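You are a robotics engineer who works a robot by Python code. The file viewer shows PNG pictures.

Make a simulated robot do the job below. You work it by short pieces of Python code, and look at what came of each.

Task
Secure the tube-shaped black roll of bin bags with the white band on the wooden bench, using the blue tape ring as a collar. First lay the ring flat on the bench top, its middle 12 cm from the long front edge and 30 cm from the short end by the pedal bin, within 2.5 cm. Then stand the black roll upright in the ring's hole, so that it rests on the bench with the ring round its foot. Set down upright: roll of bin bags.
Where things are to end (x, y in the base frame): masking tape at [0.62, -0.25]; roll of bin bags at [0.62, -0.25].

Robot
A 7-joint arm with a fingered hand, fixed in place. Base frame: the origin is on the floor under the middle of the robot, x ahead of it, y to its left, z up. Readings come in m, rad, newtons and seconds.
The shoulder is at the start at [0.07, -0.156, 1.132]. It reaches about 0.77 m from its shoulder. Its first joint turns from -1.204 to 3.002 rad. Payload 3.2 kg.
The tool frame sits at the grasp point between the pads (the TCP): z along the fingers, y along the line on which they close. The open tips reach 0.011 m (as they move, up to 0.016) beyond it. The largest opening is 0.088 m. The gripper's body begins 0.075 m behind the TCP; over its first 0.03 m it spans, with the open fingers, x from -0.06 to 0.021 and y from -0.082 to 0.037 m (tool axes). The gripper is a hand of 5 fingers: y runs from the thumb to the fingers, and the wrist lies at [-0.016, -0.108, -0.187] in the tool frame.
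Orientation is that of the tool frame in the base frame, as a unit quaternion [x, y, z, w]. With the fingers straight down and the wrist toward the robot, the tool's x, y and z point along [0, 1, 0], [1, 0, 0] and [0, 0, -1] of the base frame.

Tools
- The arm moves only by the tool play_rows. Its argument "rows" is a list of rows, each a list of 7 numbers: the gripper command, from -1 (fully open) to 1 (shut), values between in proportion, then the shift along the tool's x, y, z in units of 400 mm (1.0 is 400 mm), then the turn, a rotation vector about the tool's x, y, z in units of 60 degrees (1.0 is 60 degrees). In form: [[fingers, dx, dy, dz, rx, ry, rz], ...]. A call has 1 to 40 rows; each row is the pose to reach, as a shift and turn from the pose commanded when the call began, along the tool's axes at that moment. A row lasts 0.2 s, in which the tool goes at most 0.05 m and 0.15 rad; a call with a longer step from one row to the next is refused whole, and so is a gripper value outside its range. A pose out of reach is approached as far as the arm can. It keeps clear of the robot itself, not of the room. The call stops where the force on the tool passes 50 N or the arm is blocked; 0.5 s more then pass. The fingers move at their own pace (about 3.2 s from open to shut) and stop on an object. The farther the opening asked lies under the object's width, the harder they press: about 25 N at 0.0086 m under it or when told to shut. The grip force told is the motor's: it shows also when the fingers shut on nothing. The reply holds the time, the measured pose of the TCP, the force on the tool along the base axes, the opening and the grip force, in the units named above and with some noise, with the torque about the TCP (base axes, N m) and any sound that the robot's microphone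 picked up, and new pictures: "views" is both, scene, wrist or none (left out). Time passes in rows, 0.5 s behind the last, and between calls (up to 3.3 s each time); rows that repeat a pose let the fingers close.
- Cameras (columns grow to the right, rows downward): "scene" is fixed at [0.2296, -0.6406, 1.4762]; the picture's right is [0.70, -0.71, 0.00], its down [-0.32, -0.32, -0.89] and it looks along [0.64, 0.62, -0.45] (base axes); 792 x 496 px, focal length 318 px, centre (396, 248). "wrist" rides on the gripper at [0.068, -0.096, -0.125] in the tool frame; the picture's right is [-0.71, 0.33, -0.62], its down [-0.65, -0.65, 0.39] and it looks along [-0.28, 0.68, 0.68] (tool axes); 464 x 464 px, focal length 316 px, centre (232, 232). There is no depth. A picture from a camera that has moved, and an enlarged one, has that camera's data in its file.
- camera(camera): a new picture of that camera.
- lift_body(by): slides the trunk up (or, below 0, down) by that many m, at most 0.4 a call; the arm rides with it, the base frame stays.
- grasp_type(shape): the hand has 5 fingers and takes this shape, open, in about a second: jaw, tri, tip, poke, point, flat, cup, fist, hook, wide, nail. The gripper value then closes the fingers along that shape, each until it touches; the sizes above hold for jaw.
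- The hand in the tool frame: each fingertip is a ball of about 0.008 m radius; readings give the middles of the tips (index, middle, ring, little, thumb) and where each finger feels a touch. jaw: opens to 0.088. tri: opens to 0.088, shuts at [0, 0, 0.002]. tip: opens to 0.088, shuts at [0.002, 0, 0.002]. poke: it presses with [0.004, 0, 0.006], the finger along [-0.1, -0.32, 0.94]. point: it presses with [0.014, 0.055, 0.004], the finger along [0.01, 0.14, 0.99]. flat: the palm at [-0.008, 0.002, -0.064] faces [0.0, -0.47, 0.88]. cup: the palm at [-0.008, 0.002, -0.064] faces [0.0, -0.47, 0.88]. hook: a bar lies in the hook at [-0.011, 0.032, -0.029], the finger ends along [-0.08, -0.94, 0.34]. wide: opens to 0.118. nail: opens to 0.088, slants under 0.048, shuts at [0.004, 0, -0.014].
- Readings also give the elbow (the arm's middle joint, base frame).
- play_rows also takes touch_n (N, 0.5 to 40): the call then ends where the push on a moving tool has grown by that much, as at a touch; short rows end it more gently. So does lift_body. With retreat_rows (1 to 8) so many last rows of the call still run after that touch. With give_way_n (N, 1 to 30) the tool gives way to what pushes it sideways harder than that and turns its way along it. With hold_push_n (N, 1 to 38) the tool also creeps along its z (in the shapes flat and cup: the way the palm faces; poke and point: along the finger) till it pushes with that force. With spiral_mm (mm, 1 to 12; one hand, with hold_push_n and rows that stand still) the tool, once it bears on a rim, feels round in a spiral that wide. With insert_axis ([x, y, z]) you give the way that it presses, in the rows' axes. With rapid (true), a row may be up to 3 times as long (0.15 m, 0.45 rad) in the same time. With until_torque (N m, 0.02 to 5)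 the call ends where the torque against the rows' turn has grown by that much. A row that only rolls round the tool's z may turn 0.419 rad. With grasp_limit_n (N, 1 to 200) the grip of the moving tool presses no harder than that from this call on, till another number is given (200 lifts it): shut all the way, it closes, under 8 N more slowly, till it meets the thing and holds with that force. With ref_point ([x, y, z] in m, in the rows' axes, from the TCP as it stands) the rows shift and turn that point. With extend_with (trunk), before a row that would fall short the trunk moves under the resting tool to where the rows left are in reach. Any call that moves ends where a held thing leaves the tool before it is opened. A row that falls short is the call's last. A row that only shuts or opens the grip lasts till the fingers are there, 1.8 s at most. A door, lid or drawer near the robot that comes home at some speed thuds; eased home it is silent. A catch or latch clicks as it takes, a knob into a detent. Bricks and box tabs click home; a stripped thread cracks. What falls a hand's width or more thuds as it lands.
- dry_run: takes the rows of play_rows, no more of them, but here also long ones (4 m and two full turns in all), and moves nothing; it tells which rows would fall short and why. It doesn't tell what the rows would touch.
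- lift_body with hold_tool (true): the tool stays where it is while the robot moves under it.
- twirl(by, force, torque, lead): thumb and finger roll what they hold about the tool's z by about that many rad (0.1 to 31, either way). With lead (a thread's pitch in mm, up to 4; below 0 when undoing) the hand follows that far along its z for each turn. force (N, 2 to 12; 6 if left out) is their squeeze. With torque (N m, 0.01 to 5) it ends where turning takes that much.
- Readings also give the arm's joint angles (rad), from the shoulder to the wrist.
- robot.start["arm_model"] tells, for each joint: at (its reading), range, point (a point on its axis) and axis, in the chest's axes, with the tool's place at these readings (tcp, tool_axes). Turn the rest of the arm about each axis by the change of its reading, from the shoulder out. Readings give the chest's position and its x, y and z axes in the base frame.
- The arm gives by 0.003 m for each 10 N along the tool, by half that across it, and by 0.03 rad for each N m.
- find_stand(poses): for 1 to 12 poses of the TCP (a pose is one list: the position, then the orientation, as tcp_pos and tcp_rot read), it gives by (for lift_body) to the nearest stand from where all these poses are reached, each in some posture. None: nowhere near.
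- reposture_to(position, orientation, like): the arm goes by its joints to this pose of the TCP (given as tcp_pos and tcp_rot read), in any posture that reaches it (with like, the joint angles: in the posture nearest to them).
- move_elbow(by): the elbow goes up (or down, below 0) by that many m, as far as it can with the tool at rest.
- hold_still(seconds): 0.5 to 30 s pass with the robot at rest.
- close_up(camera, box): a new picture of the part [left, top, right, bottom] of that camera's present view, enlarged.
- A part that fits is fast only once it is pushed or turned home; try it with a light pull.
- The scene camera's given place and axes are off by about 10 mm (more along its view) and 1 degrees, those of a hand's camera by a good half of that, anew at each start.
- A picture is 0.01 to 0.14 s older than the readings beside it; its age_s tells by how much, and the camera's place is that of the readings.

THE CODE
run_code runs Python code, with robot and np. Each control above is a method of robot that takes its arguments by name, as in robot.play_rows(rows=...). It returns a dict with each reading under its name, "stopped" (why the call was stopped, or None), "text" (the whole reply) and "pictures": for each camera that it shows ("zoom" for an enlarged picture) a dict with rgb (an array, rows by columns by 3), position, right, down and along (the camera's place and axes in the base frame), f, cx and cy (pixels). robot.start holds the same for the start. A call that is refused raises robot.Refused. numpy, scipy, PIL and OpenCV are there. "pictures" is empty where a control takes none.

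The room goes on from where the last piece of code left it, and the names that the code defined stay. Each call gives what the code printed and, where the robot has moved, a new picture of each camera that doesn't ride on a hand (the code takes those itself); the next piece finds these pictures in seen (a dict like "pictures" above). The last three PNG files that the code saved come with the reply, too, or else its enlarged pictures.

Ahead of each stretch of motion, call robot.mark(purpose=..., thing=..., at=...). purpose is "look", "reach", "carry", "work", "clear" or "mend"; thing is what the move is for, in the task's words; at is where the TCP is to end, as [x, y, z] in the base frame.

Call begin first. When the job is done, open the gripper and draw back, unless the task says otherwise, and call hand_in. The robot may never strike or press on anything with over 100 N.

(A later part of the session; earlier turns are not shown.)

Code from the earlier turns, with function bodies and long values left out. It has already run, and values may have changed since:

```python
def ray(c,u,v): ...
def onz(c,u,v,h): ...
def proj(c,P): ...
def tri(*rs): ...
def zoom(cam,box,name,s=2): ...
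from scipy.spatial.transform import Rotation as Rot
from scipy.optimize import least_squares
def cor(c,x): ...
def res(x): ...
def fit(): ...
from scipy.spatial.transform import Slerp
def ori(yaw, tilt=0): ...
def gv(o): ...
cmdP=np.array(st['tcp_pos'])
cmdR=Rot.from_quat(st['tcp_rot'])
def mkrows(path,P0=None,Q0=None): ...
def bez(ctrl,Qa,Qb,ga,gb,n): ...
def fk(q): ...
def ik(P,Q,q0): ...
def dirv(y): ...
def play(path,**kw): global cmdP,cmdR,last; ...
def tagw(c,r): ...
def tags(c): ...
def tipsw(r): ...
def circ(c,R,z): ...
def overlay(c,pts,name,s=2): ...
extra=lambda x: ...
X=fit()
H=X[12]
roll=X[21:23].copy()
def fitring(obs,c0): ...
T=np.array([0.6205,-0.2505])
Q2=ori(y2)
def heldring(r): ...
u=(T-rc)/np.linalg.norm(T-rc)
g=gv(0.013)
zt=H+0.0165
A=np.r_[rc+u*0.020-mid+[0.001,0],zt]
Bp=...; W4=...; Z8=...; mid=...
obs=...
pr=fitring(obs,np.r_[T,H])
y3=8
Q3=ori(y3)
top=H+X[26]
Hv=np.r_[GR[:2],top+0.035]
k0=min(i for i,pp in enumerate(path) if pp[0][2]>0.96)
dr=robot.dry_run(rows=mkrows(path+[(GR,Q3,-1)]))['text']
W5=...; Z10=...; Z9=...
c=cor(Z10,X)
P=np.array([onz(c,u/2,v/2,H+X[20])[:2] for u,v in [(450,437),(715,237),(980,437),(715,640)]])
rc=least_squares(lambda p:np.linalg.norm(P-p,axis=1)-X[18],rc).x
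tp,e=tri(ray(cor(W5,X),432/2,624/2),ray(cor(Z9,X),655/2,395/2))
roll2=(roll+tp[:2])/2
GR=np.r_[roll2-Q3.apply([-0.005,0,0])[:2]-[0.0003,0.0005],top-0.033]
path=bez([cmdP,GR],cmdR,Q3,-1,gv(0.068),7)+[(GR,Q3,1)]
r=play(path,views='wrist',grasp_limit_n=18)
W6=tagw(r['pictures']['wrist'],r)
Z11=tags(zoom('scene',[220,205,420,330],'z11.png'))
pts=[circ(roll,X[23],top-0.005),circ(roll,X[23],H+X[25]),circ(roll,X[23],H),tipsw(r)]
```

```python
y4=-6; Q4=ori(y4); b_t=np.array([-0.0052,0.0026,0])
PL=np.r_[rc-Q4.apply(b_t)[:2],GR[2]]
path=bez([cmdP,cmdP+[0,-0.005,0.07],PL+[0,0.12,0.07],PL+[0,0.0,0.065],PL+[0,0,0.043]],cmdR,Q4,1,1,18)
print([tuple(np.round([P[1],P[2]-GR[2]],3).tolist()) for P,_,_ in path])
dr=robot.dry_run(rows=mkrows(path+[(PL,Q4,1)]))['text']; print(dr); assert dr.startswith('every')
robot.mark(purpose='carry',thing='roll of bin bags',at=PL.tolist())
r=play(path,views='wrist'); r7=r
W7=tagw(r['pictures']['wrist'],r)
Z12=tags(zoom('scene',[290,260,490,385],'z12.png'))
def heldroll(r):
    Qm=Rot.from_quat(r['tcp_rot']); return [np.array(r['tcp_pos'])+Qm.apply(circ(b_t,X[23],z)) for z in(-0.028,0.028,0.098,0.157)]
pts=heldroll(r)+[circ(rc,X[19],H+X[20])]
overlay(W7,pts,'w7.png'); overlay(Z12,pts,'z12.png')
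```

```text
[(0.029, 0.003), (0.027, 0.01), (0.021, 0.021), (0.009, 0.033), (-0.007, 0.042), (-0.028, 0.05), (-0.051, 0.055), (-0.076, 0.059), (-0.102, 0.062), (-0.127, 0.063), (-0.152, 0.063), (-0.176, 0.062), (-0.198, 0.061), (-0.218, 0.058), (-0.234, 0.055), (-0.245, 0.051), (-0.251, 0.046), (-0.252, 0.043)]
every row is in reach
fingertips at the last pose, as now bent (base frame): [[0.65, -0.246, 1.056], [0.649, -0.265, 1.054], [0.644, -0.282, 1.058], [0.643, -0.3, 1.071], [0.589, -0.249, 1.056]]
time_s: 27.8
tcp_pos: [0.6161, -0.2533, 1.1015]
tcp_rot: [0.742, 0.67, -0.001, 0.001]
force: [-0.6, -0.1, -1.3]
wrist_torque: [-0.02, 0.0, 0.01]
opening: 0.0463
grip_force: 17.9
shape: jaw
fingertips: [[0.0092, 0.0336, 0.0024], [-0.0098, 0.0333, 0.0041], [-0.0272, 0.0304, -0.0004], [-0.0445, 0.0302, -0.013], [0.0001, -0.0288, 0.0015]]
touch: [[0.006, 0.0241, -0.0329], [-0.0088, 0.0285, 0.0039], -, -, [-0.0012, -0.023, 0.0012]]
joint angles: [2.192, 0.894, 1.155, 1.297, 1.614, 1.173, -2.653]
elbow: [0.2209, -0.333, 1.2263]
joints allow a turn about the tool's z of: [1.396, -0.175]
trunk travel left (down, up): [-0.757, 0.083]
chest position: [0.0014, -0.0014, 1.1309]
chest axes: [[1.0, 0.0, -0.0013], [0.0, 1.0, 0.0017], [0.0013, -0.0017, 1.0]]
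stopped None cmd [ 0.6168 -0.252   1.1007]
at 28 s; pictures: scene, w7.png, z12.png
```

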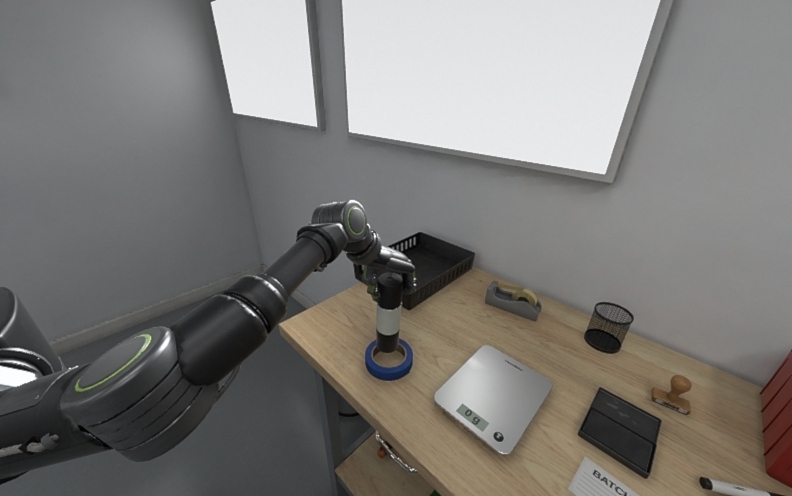

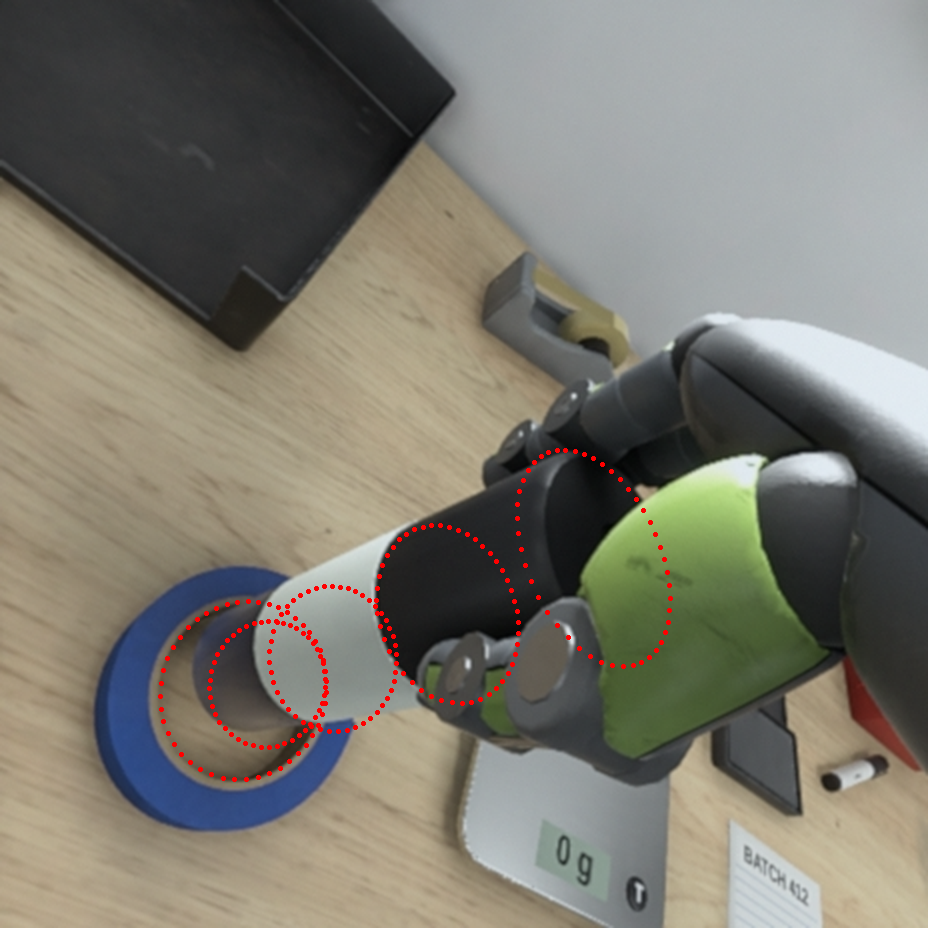

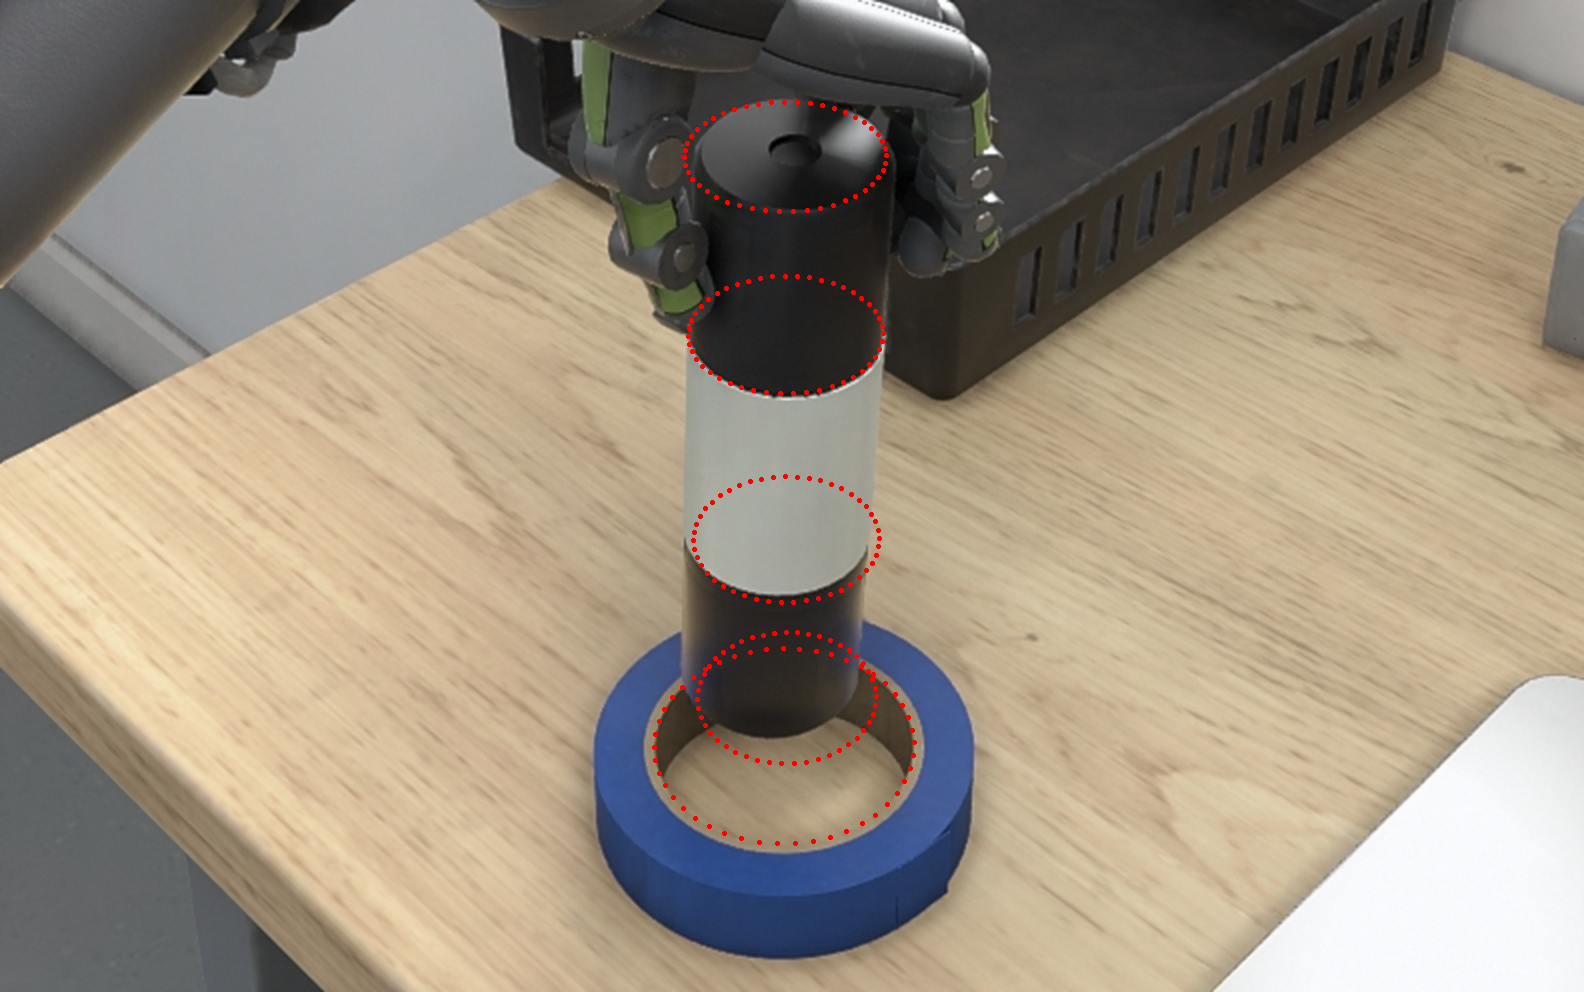

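```python
def fitroll(sil,circs,tops,c0):
    def f(p):
        n=np.array([p[3],p[4],1]); n/=np.linalg.norm(n); out=[]
        for c,u,v,R in sil:
            o,d=ray(cor(c,X),u/2,v/2); m=np.cross(d,n); m/=np.linalg.norm(m); out.append(abs((p[:3]-o)@m)-R)
        for c,u,v,h,R in circs:
            o,d=ray(cor(c,X),u/2,v/2); C=p[:3]+n*h
            P=o+d*((C-o)@n)/(d@n); out.append(np.linalg.norm(P-C)-R)
        for c,u,v in tops:
            o,d=ray(cor(c,X),u/2,v/2); out+=list(np.cross(p[:3]+n*X[26]-o,d))
        return np.array(out)*1000
    s=least_squares(f,np.r_[c0,0,0]); print(s.x,s.fun.round(1)); return s.x
pb=fitroll([(Z12,686,400,.0258),(Z12,880,400,.0258),(Z12,684,530,.0258),(Z12,870,530,.0258),(Z12,681,660,.0253),(Z12,862,620,.0253),(W7,340,555,.0258),(W7,380,715,.0258),(W7,450,505,.0253)],
 [(Z12,785,398,X[25],.0258),(Z12,778,595,X[24],.0258),(Z12,770,738,0.003,.024),(W7,375,590,X[25],.0258),(W7,254,640,X[24],.0258),(W7,280,703,X[24],.0258),(W7,193,665,0.003,.0245)],[(Z12,795,150)],np.r_[rc,H+0.044])
nb=np.r_[pb[3:],1]; nb/=np.linalg.norm(nb); print(np.degrees(np.arccos(nb[2])))
```

```text
[ 0.6202 -0.2488  0.9424 -0.0025 -0.0646] [ 0.4  0.6 -0.2  0.7  0.   1.   0.7  1.7  0.4 -0.4 -0.9  0.5 -0.6  0.6 -0.   1.1 -0.3  0.6  0.3]
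3.69829825412771
at 28 s; pictures: none, as the robot has not moved
```

```python
ax=np.cross(nb,[0,0,1]); dR=Rot.from_rotvec(ax/np.linalg.norm(ax)*np.arccos(nb[2]))
Q5=dR*cmdR; off=dR.apply(np.array(r7['tcp_pos'])-pb[:3])
PL=np.r_[rc+[0,0.001],H]+off; print(PL)
robot.mark(purpose='carry',thing='roll of bin bags',at=PL.tolist())
path=[(cmdP+(PL+[0,0,0.027]-cmdP)*t,Slerp([0,1],Rot.concatenate([cmdR,Q5]))(t),1) for t in (0.25,0.6,1)]
path+=[(PL+[0,0,dz],Q5,1) for dz in (0.022,0.017,0.012,0.008,0.005,0.003,0.001,-0.001,-0.003,-0.005)]
r=play(path,views='wrist',touch_n=3.0); r8=r
W8=tagw(r['pictures']['wrist'],r)
Z13=tags(zoom('scene',[290,265,490,390],'z13.png'))
pts=[circ(rc,X[23],H+h) for h in (0,X[24],X[25],0.185)]
overlay(W8,pts,'w8.png'); overlay(Z13,pts,'z13.png')
```

```text
[ 0.6152 -0.2507  1.0596]
time_s: 31.1
tcp_pos: [0.6156, -0.2506, 1.0575]
tcp_rot: [0.741, 0.67, -0.024, 0.023]
force: [0.8, 0.6, -1.4]
wrist_torque: [0.02, 0.03, 0.0]
opening: 0.0467
grip_force: 18.2
shape: jaw
fingertips: [[0.0082, 0.0334, 0.0016], [-0.0098, 0.0333, 0.0041], [-0.0272, 0.0304, -0.0004], [-0.0445, 0.0302, -0.013], [-0.0002, -0.0279, 0.0018]]
touch: [[0.0059, 0.0249, -0.033], [-0.0086, 0.029, 0.0039], -, -, [-0.0011, -0.0234, 0.0021]]
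joint angles: [2.161, 0.915, 1.093, 1.4, 1.517, 1.108, -2.571]
elbow: [0.2208, -0.3347, 1.217]
joints allow a turn about the tool's z of: [1.571, -0.175]
trunk travel left (down, up): [-0.758, 0.082]
chest position: [0.0012, -0.0012, 1.1308]
chest axes: [[1.0, 0.0, -0.0011], [0.0, 1.0, 0.0015], [0.0011, -0.0015, 1.0]]
stopped in row 13: the force on the tool changed by as much as was asked; the commanded pose now lies on the row's line, as far along as the tool got
stopped stopped in row 13: the force on the tool changed by as much as was asked; the commanded pose now lies on the row's line, as far along as the tool got cmd [ 0.6156 -0.2506  1.0575]
at 31 s; pictures: scene, w8.png, z13.png
```

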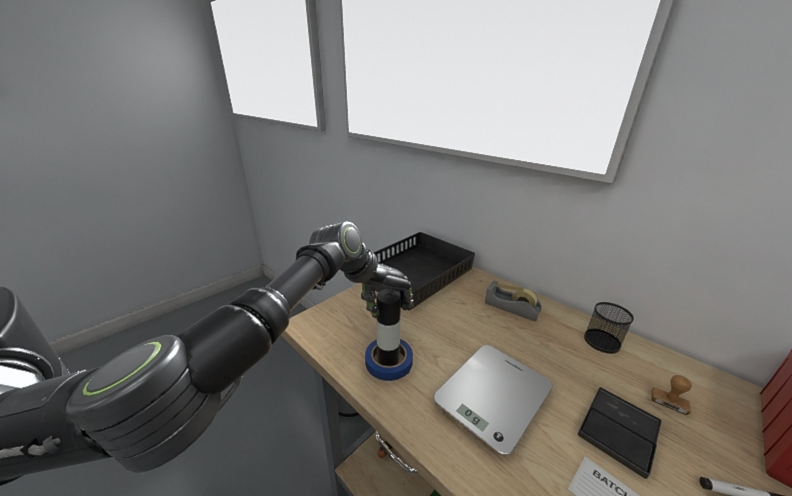

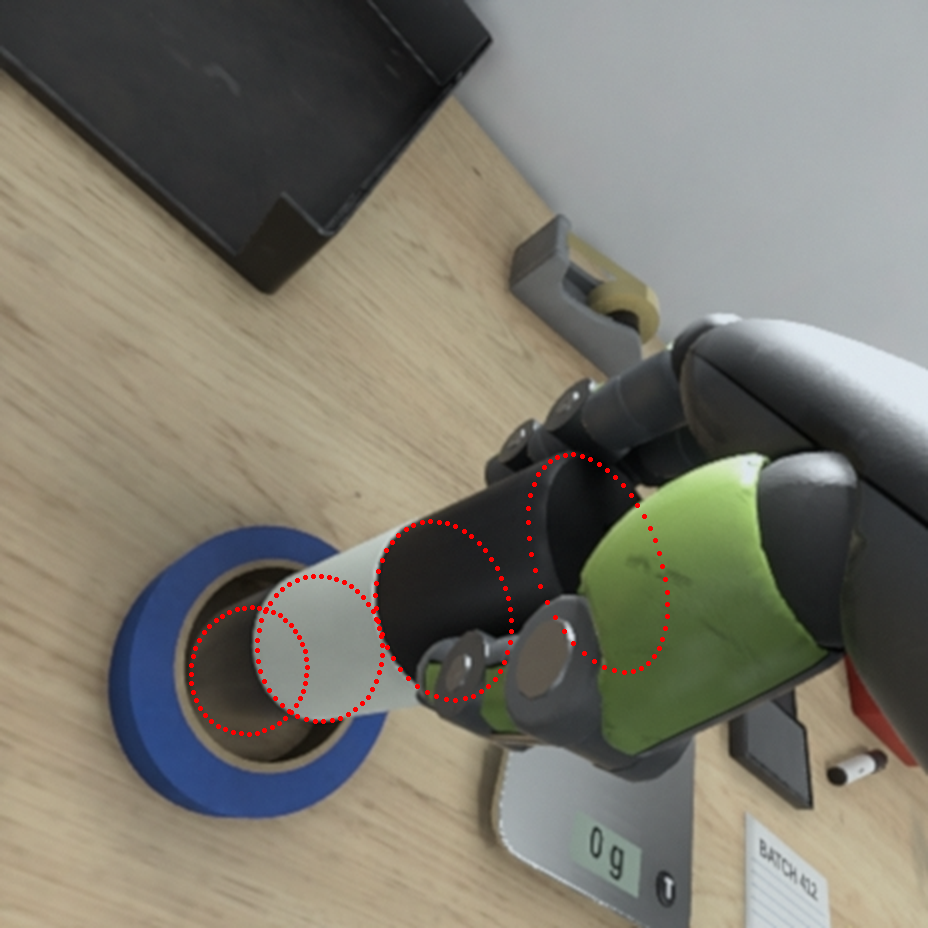

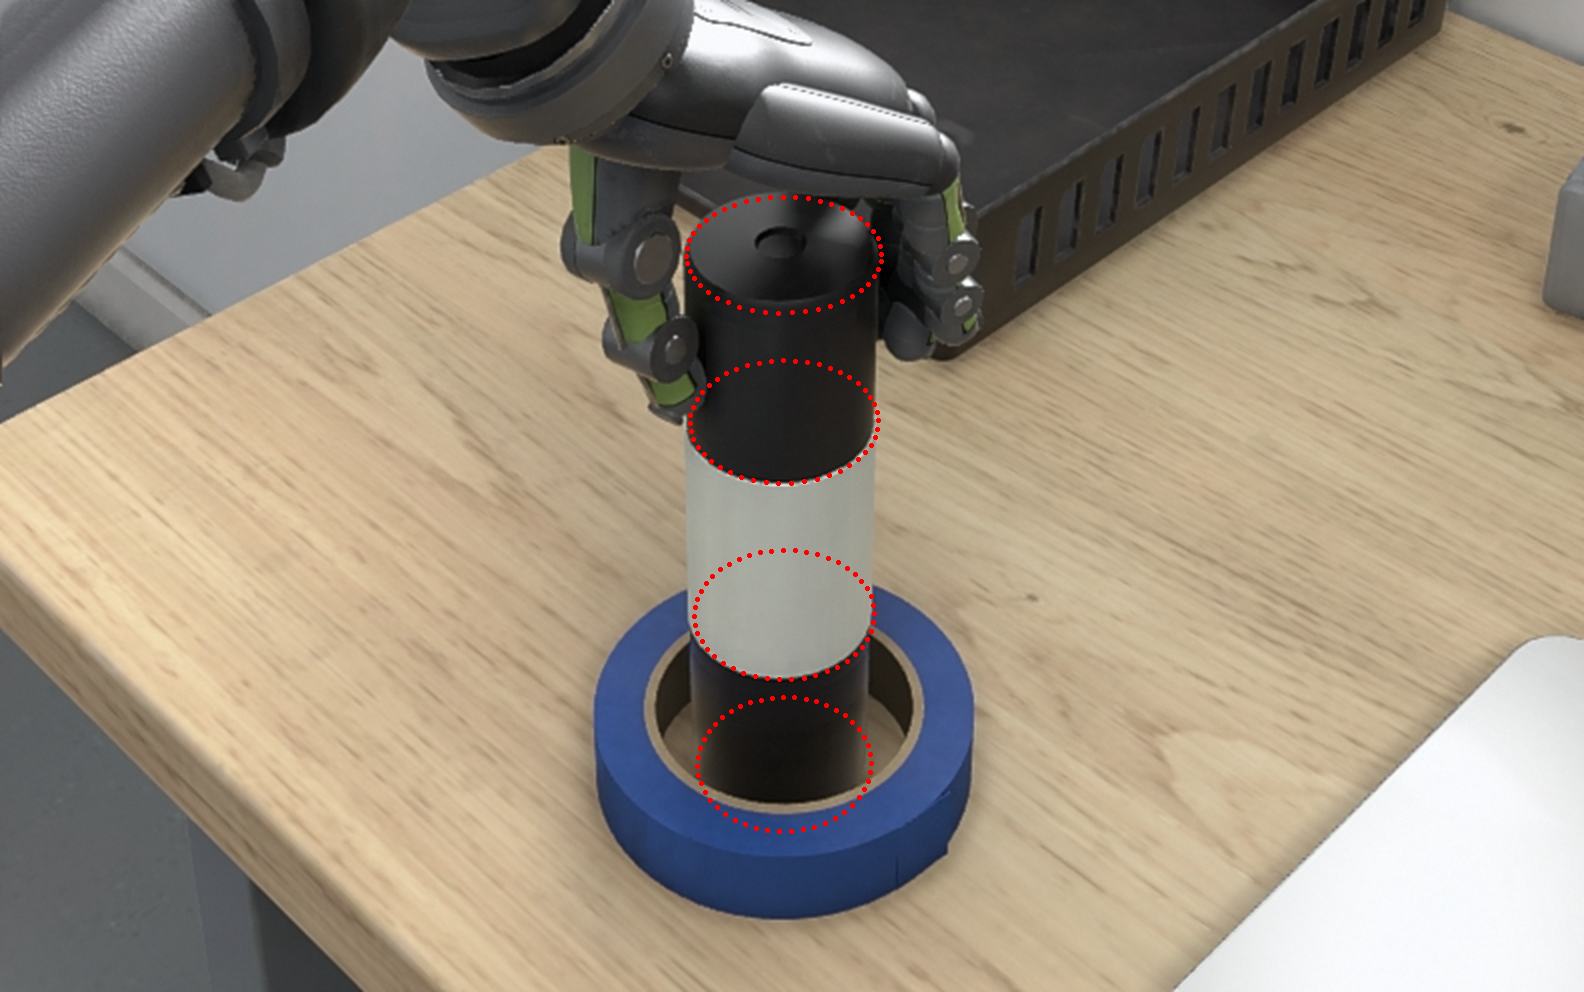

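```python
E=cmdP+[-0.08,0.0,0.135]
robot.mark(purpose='clear',thing='roll of bin bags',at=E.tolist())
path=[(cmdP.copy(),cmdR,-1)]+bez([cmdP,cmdP+[0,0,0.08],cmdP+[0,0,0.125],E],cmdR,cmdR,-1,-1,11)
dr=robot.dry_run(rows=mkrows(path))['text']; print(dr); assert dr.startswith('every')
r=play(path[:1])
assert r['opening']>0.078
r=play(path[1:],views='wrist'); r9=r
W9=tagw(r['pictures']['wrist'],r)
Z14=tags(zoom('scene',[290,265,490,390],'z14.png'))
pts=[circ(rc,X[23],H+h) for h in (0,X[24],X[25],0.185)]+[circ(rc,X[18],H+X[20])]
overlay(W9,pts,'w9.png'); overlay(Z14,pts,'z14.png')
d=rc-X[13:15]; print('from front edge, from end',d@dirv(np.degrees(X[15])),d@dirv(np.degrees(X[15])-90))
```

```text
every row is in reach
fingertips at the last pose, as now bent (base frame): [[0.57, -0.246, 1.191], [0.567, -0.264, 1.19], [0.562, -0.28, 1.195], [0.561, -0.297, 1.209], [0.508, -0.247, 1.191]]
time_s: 32.6
tcp_pos: [0.6155, -0.2506, 1.0571]
tcp_rot: [0.741, 0.671, -0.023, 0.024]
force: [0.1, -0.1, 0.0]
mean force: [0.02, 0.12, -0.12]
wrist_torque: [0.01, -0.02, 0.02]
opening: 0.0873
grip_force: 0.0
shape: jaw
fingertips: [[0.0086, 0.0499, -0.0018], [-0.0104, 0.0511, 0.0032], [-0.0271, 0.0488, 0.0], [-0.0458, 0.0457, -0.0191], [-0.0005, -0.0531, 0.0028]]
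joint angles: [2.159, 0.915, 1.093, 1.401, 1.515, 1.107, -2.571]
elbow: [0.2199, -0.3383, 1.2166]
joints allow a turn about the tool's z of: [1.571, -0.175]
trunk travel left (down, up): [-0.758, 0.082]
chest position: [0.001, -0.0012, 1.1309]
chest axes: [[1.0, 0.0, -0.0009], [0.0, 1.0, 0.0015], [0.0009, -0.0015, 1.0]]
stopped None cmd [ 0.6156 -0.2506  1.0575]
time_s: 35.2
tcp_pos: [0.5339, -0.25, 1.1931]
tcp_rot: [0.742, 0.669, -0.023, 0.024]
force: [-0.2, 0.0, -0.3]
wrist_torque: [0.01, 0.01, 0.01]
opening: 0.087
grip_force: 0.0
shape: jaw
fingertips: [[0.0086, 0.0499, -0.0018], [-0.0104, 0.0511, 0.0032], [-0.0274, 0.0512, -0.0016], [-0.0456, 0.0473, -0.0198], [-0.0001, -0.0529, 0.0015]]
joint angles: [2.471, 1.004, 1.183, 1.51, 1.616, 1.463, -2.62]
elbow: [0.1745, -0.3513, 1.2482]
joints allow a turn about the tool's z of: [1.745, -0.175]
trunk travel left (down, up): [-0.758, 0.082]
chest position: [0.0011, -0.0007, 1.1326]
chest axes: [[1.0, 0.0, -0.0007], [0.0, 1.0, 0.0016], [0.0007, -0.0016, 1.0]]
stopped None cmd [ 0.5356 -0.2506  1.1925]
from front edge, from end 0.11740663053834388 0.3057825052568896
at 35 s; pictures: scene, w9.png, z14.png
```

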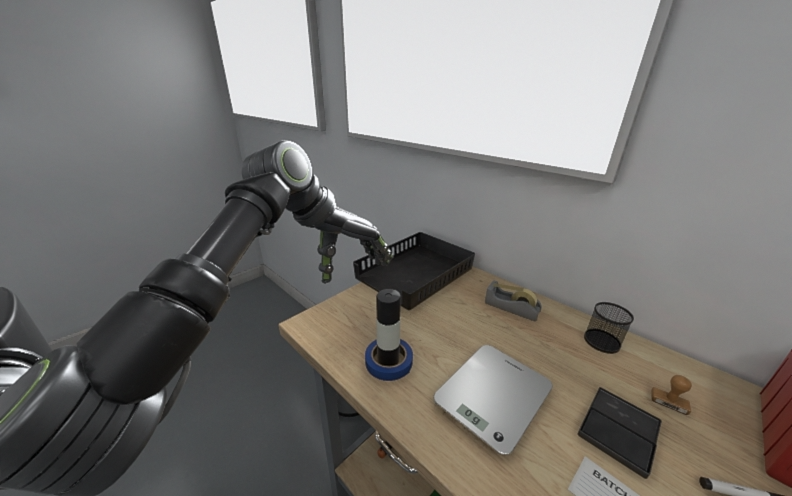

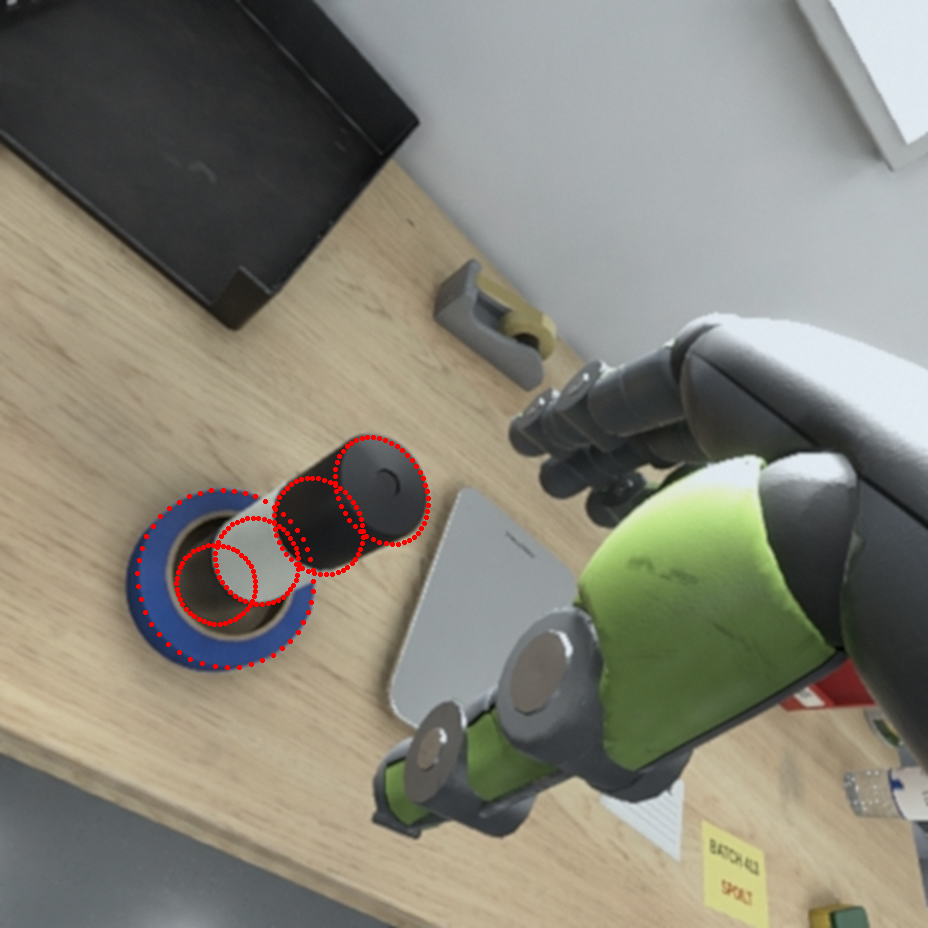

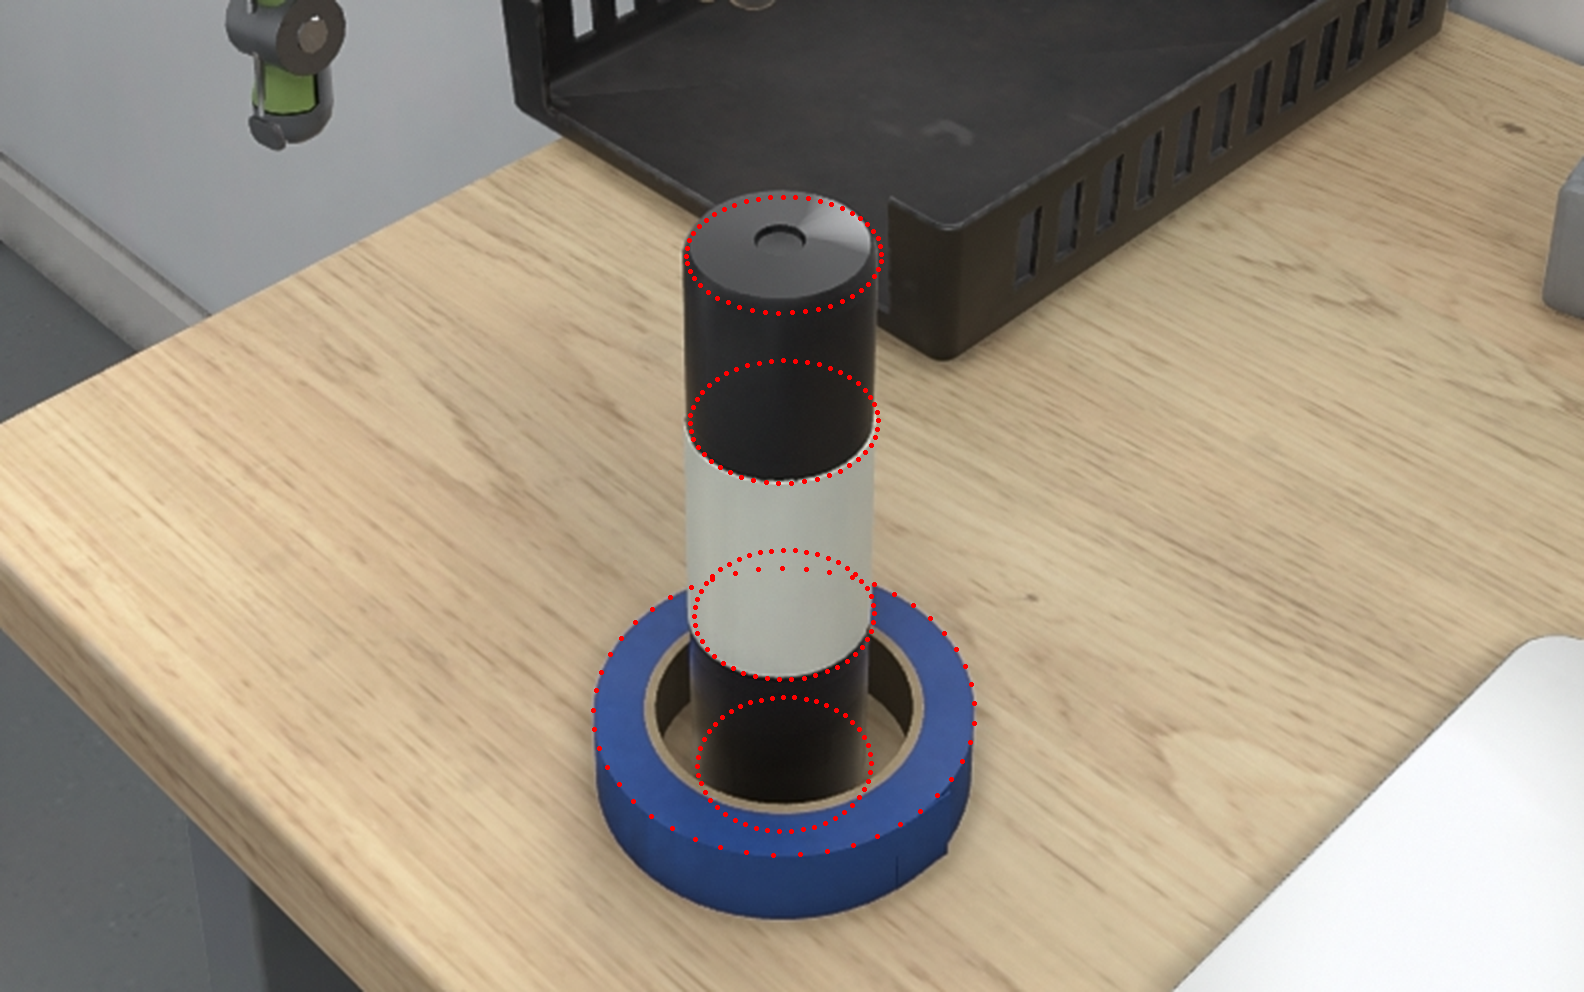

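Request:
hand_in()

```text
Handed in.
```

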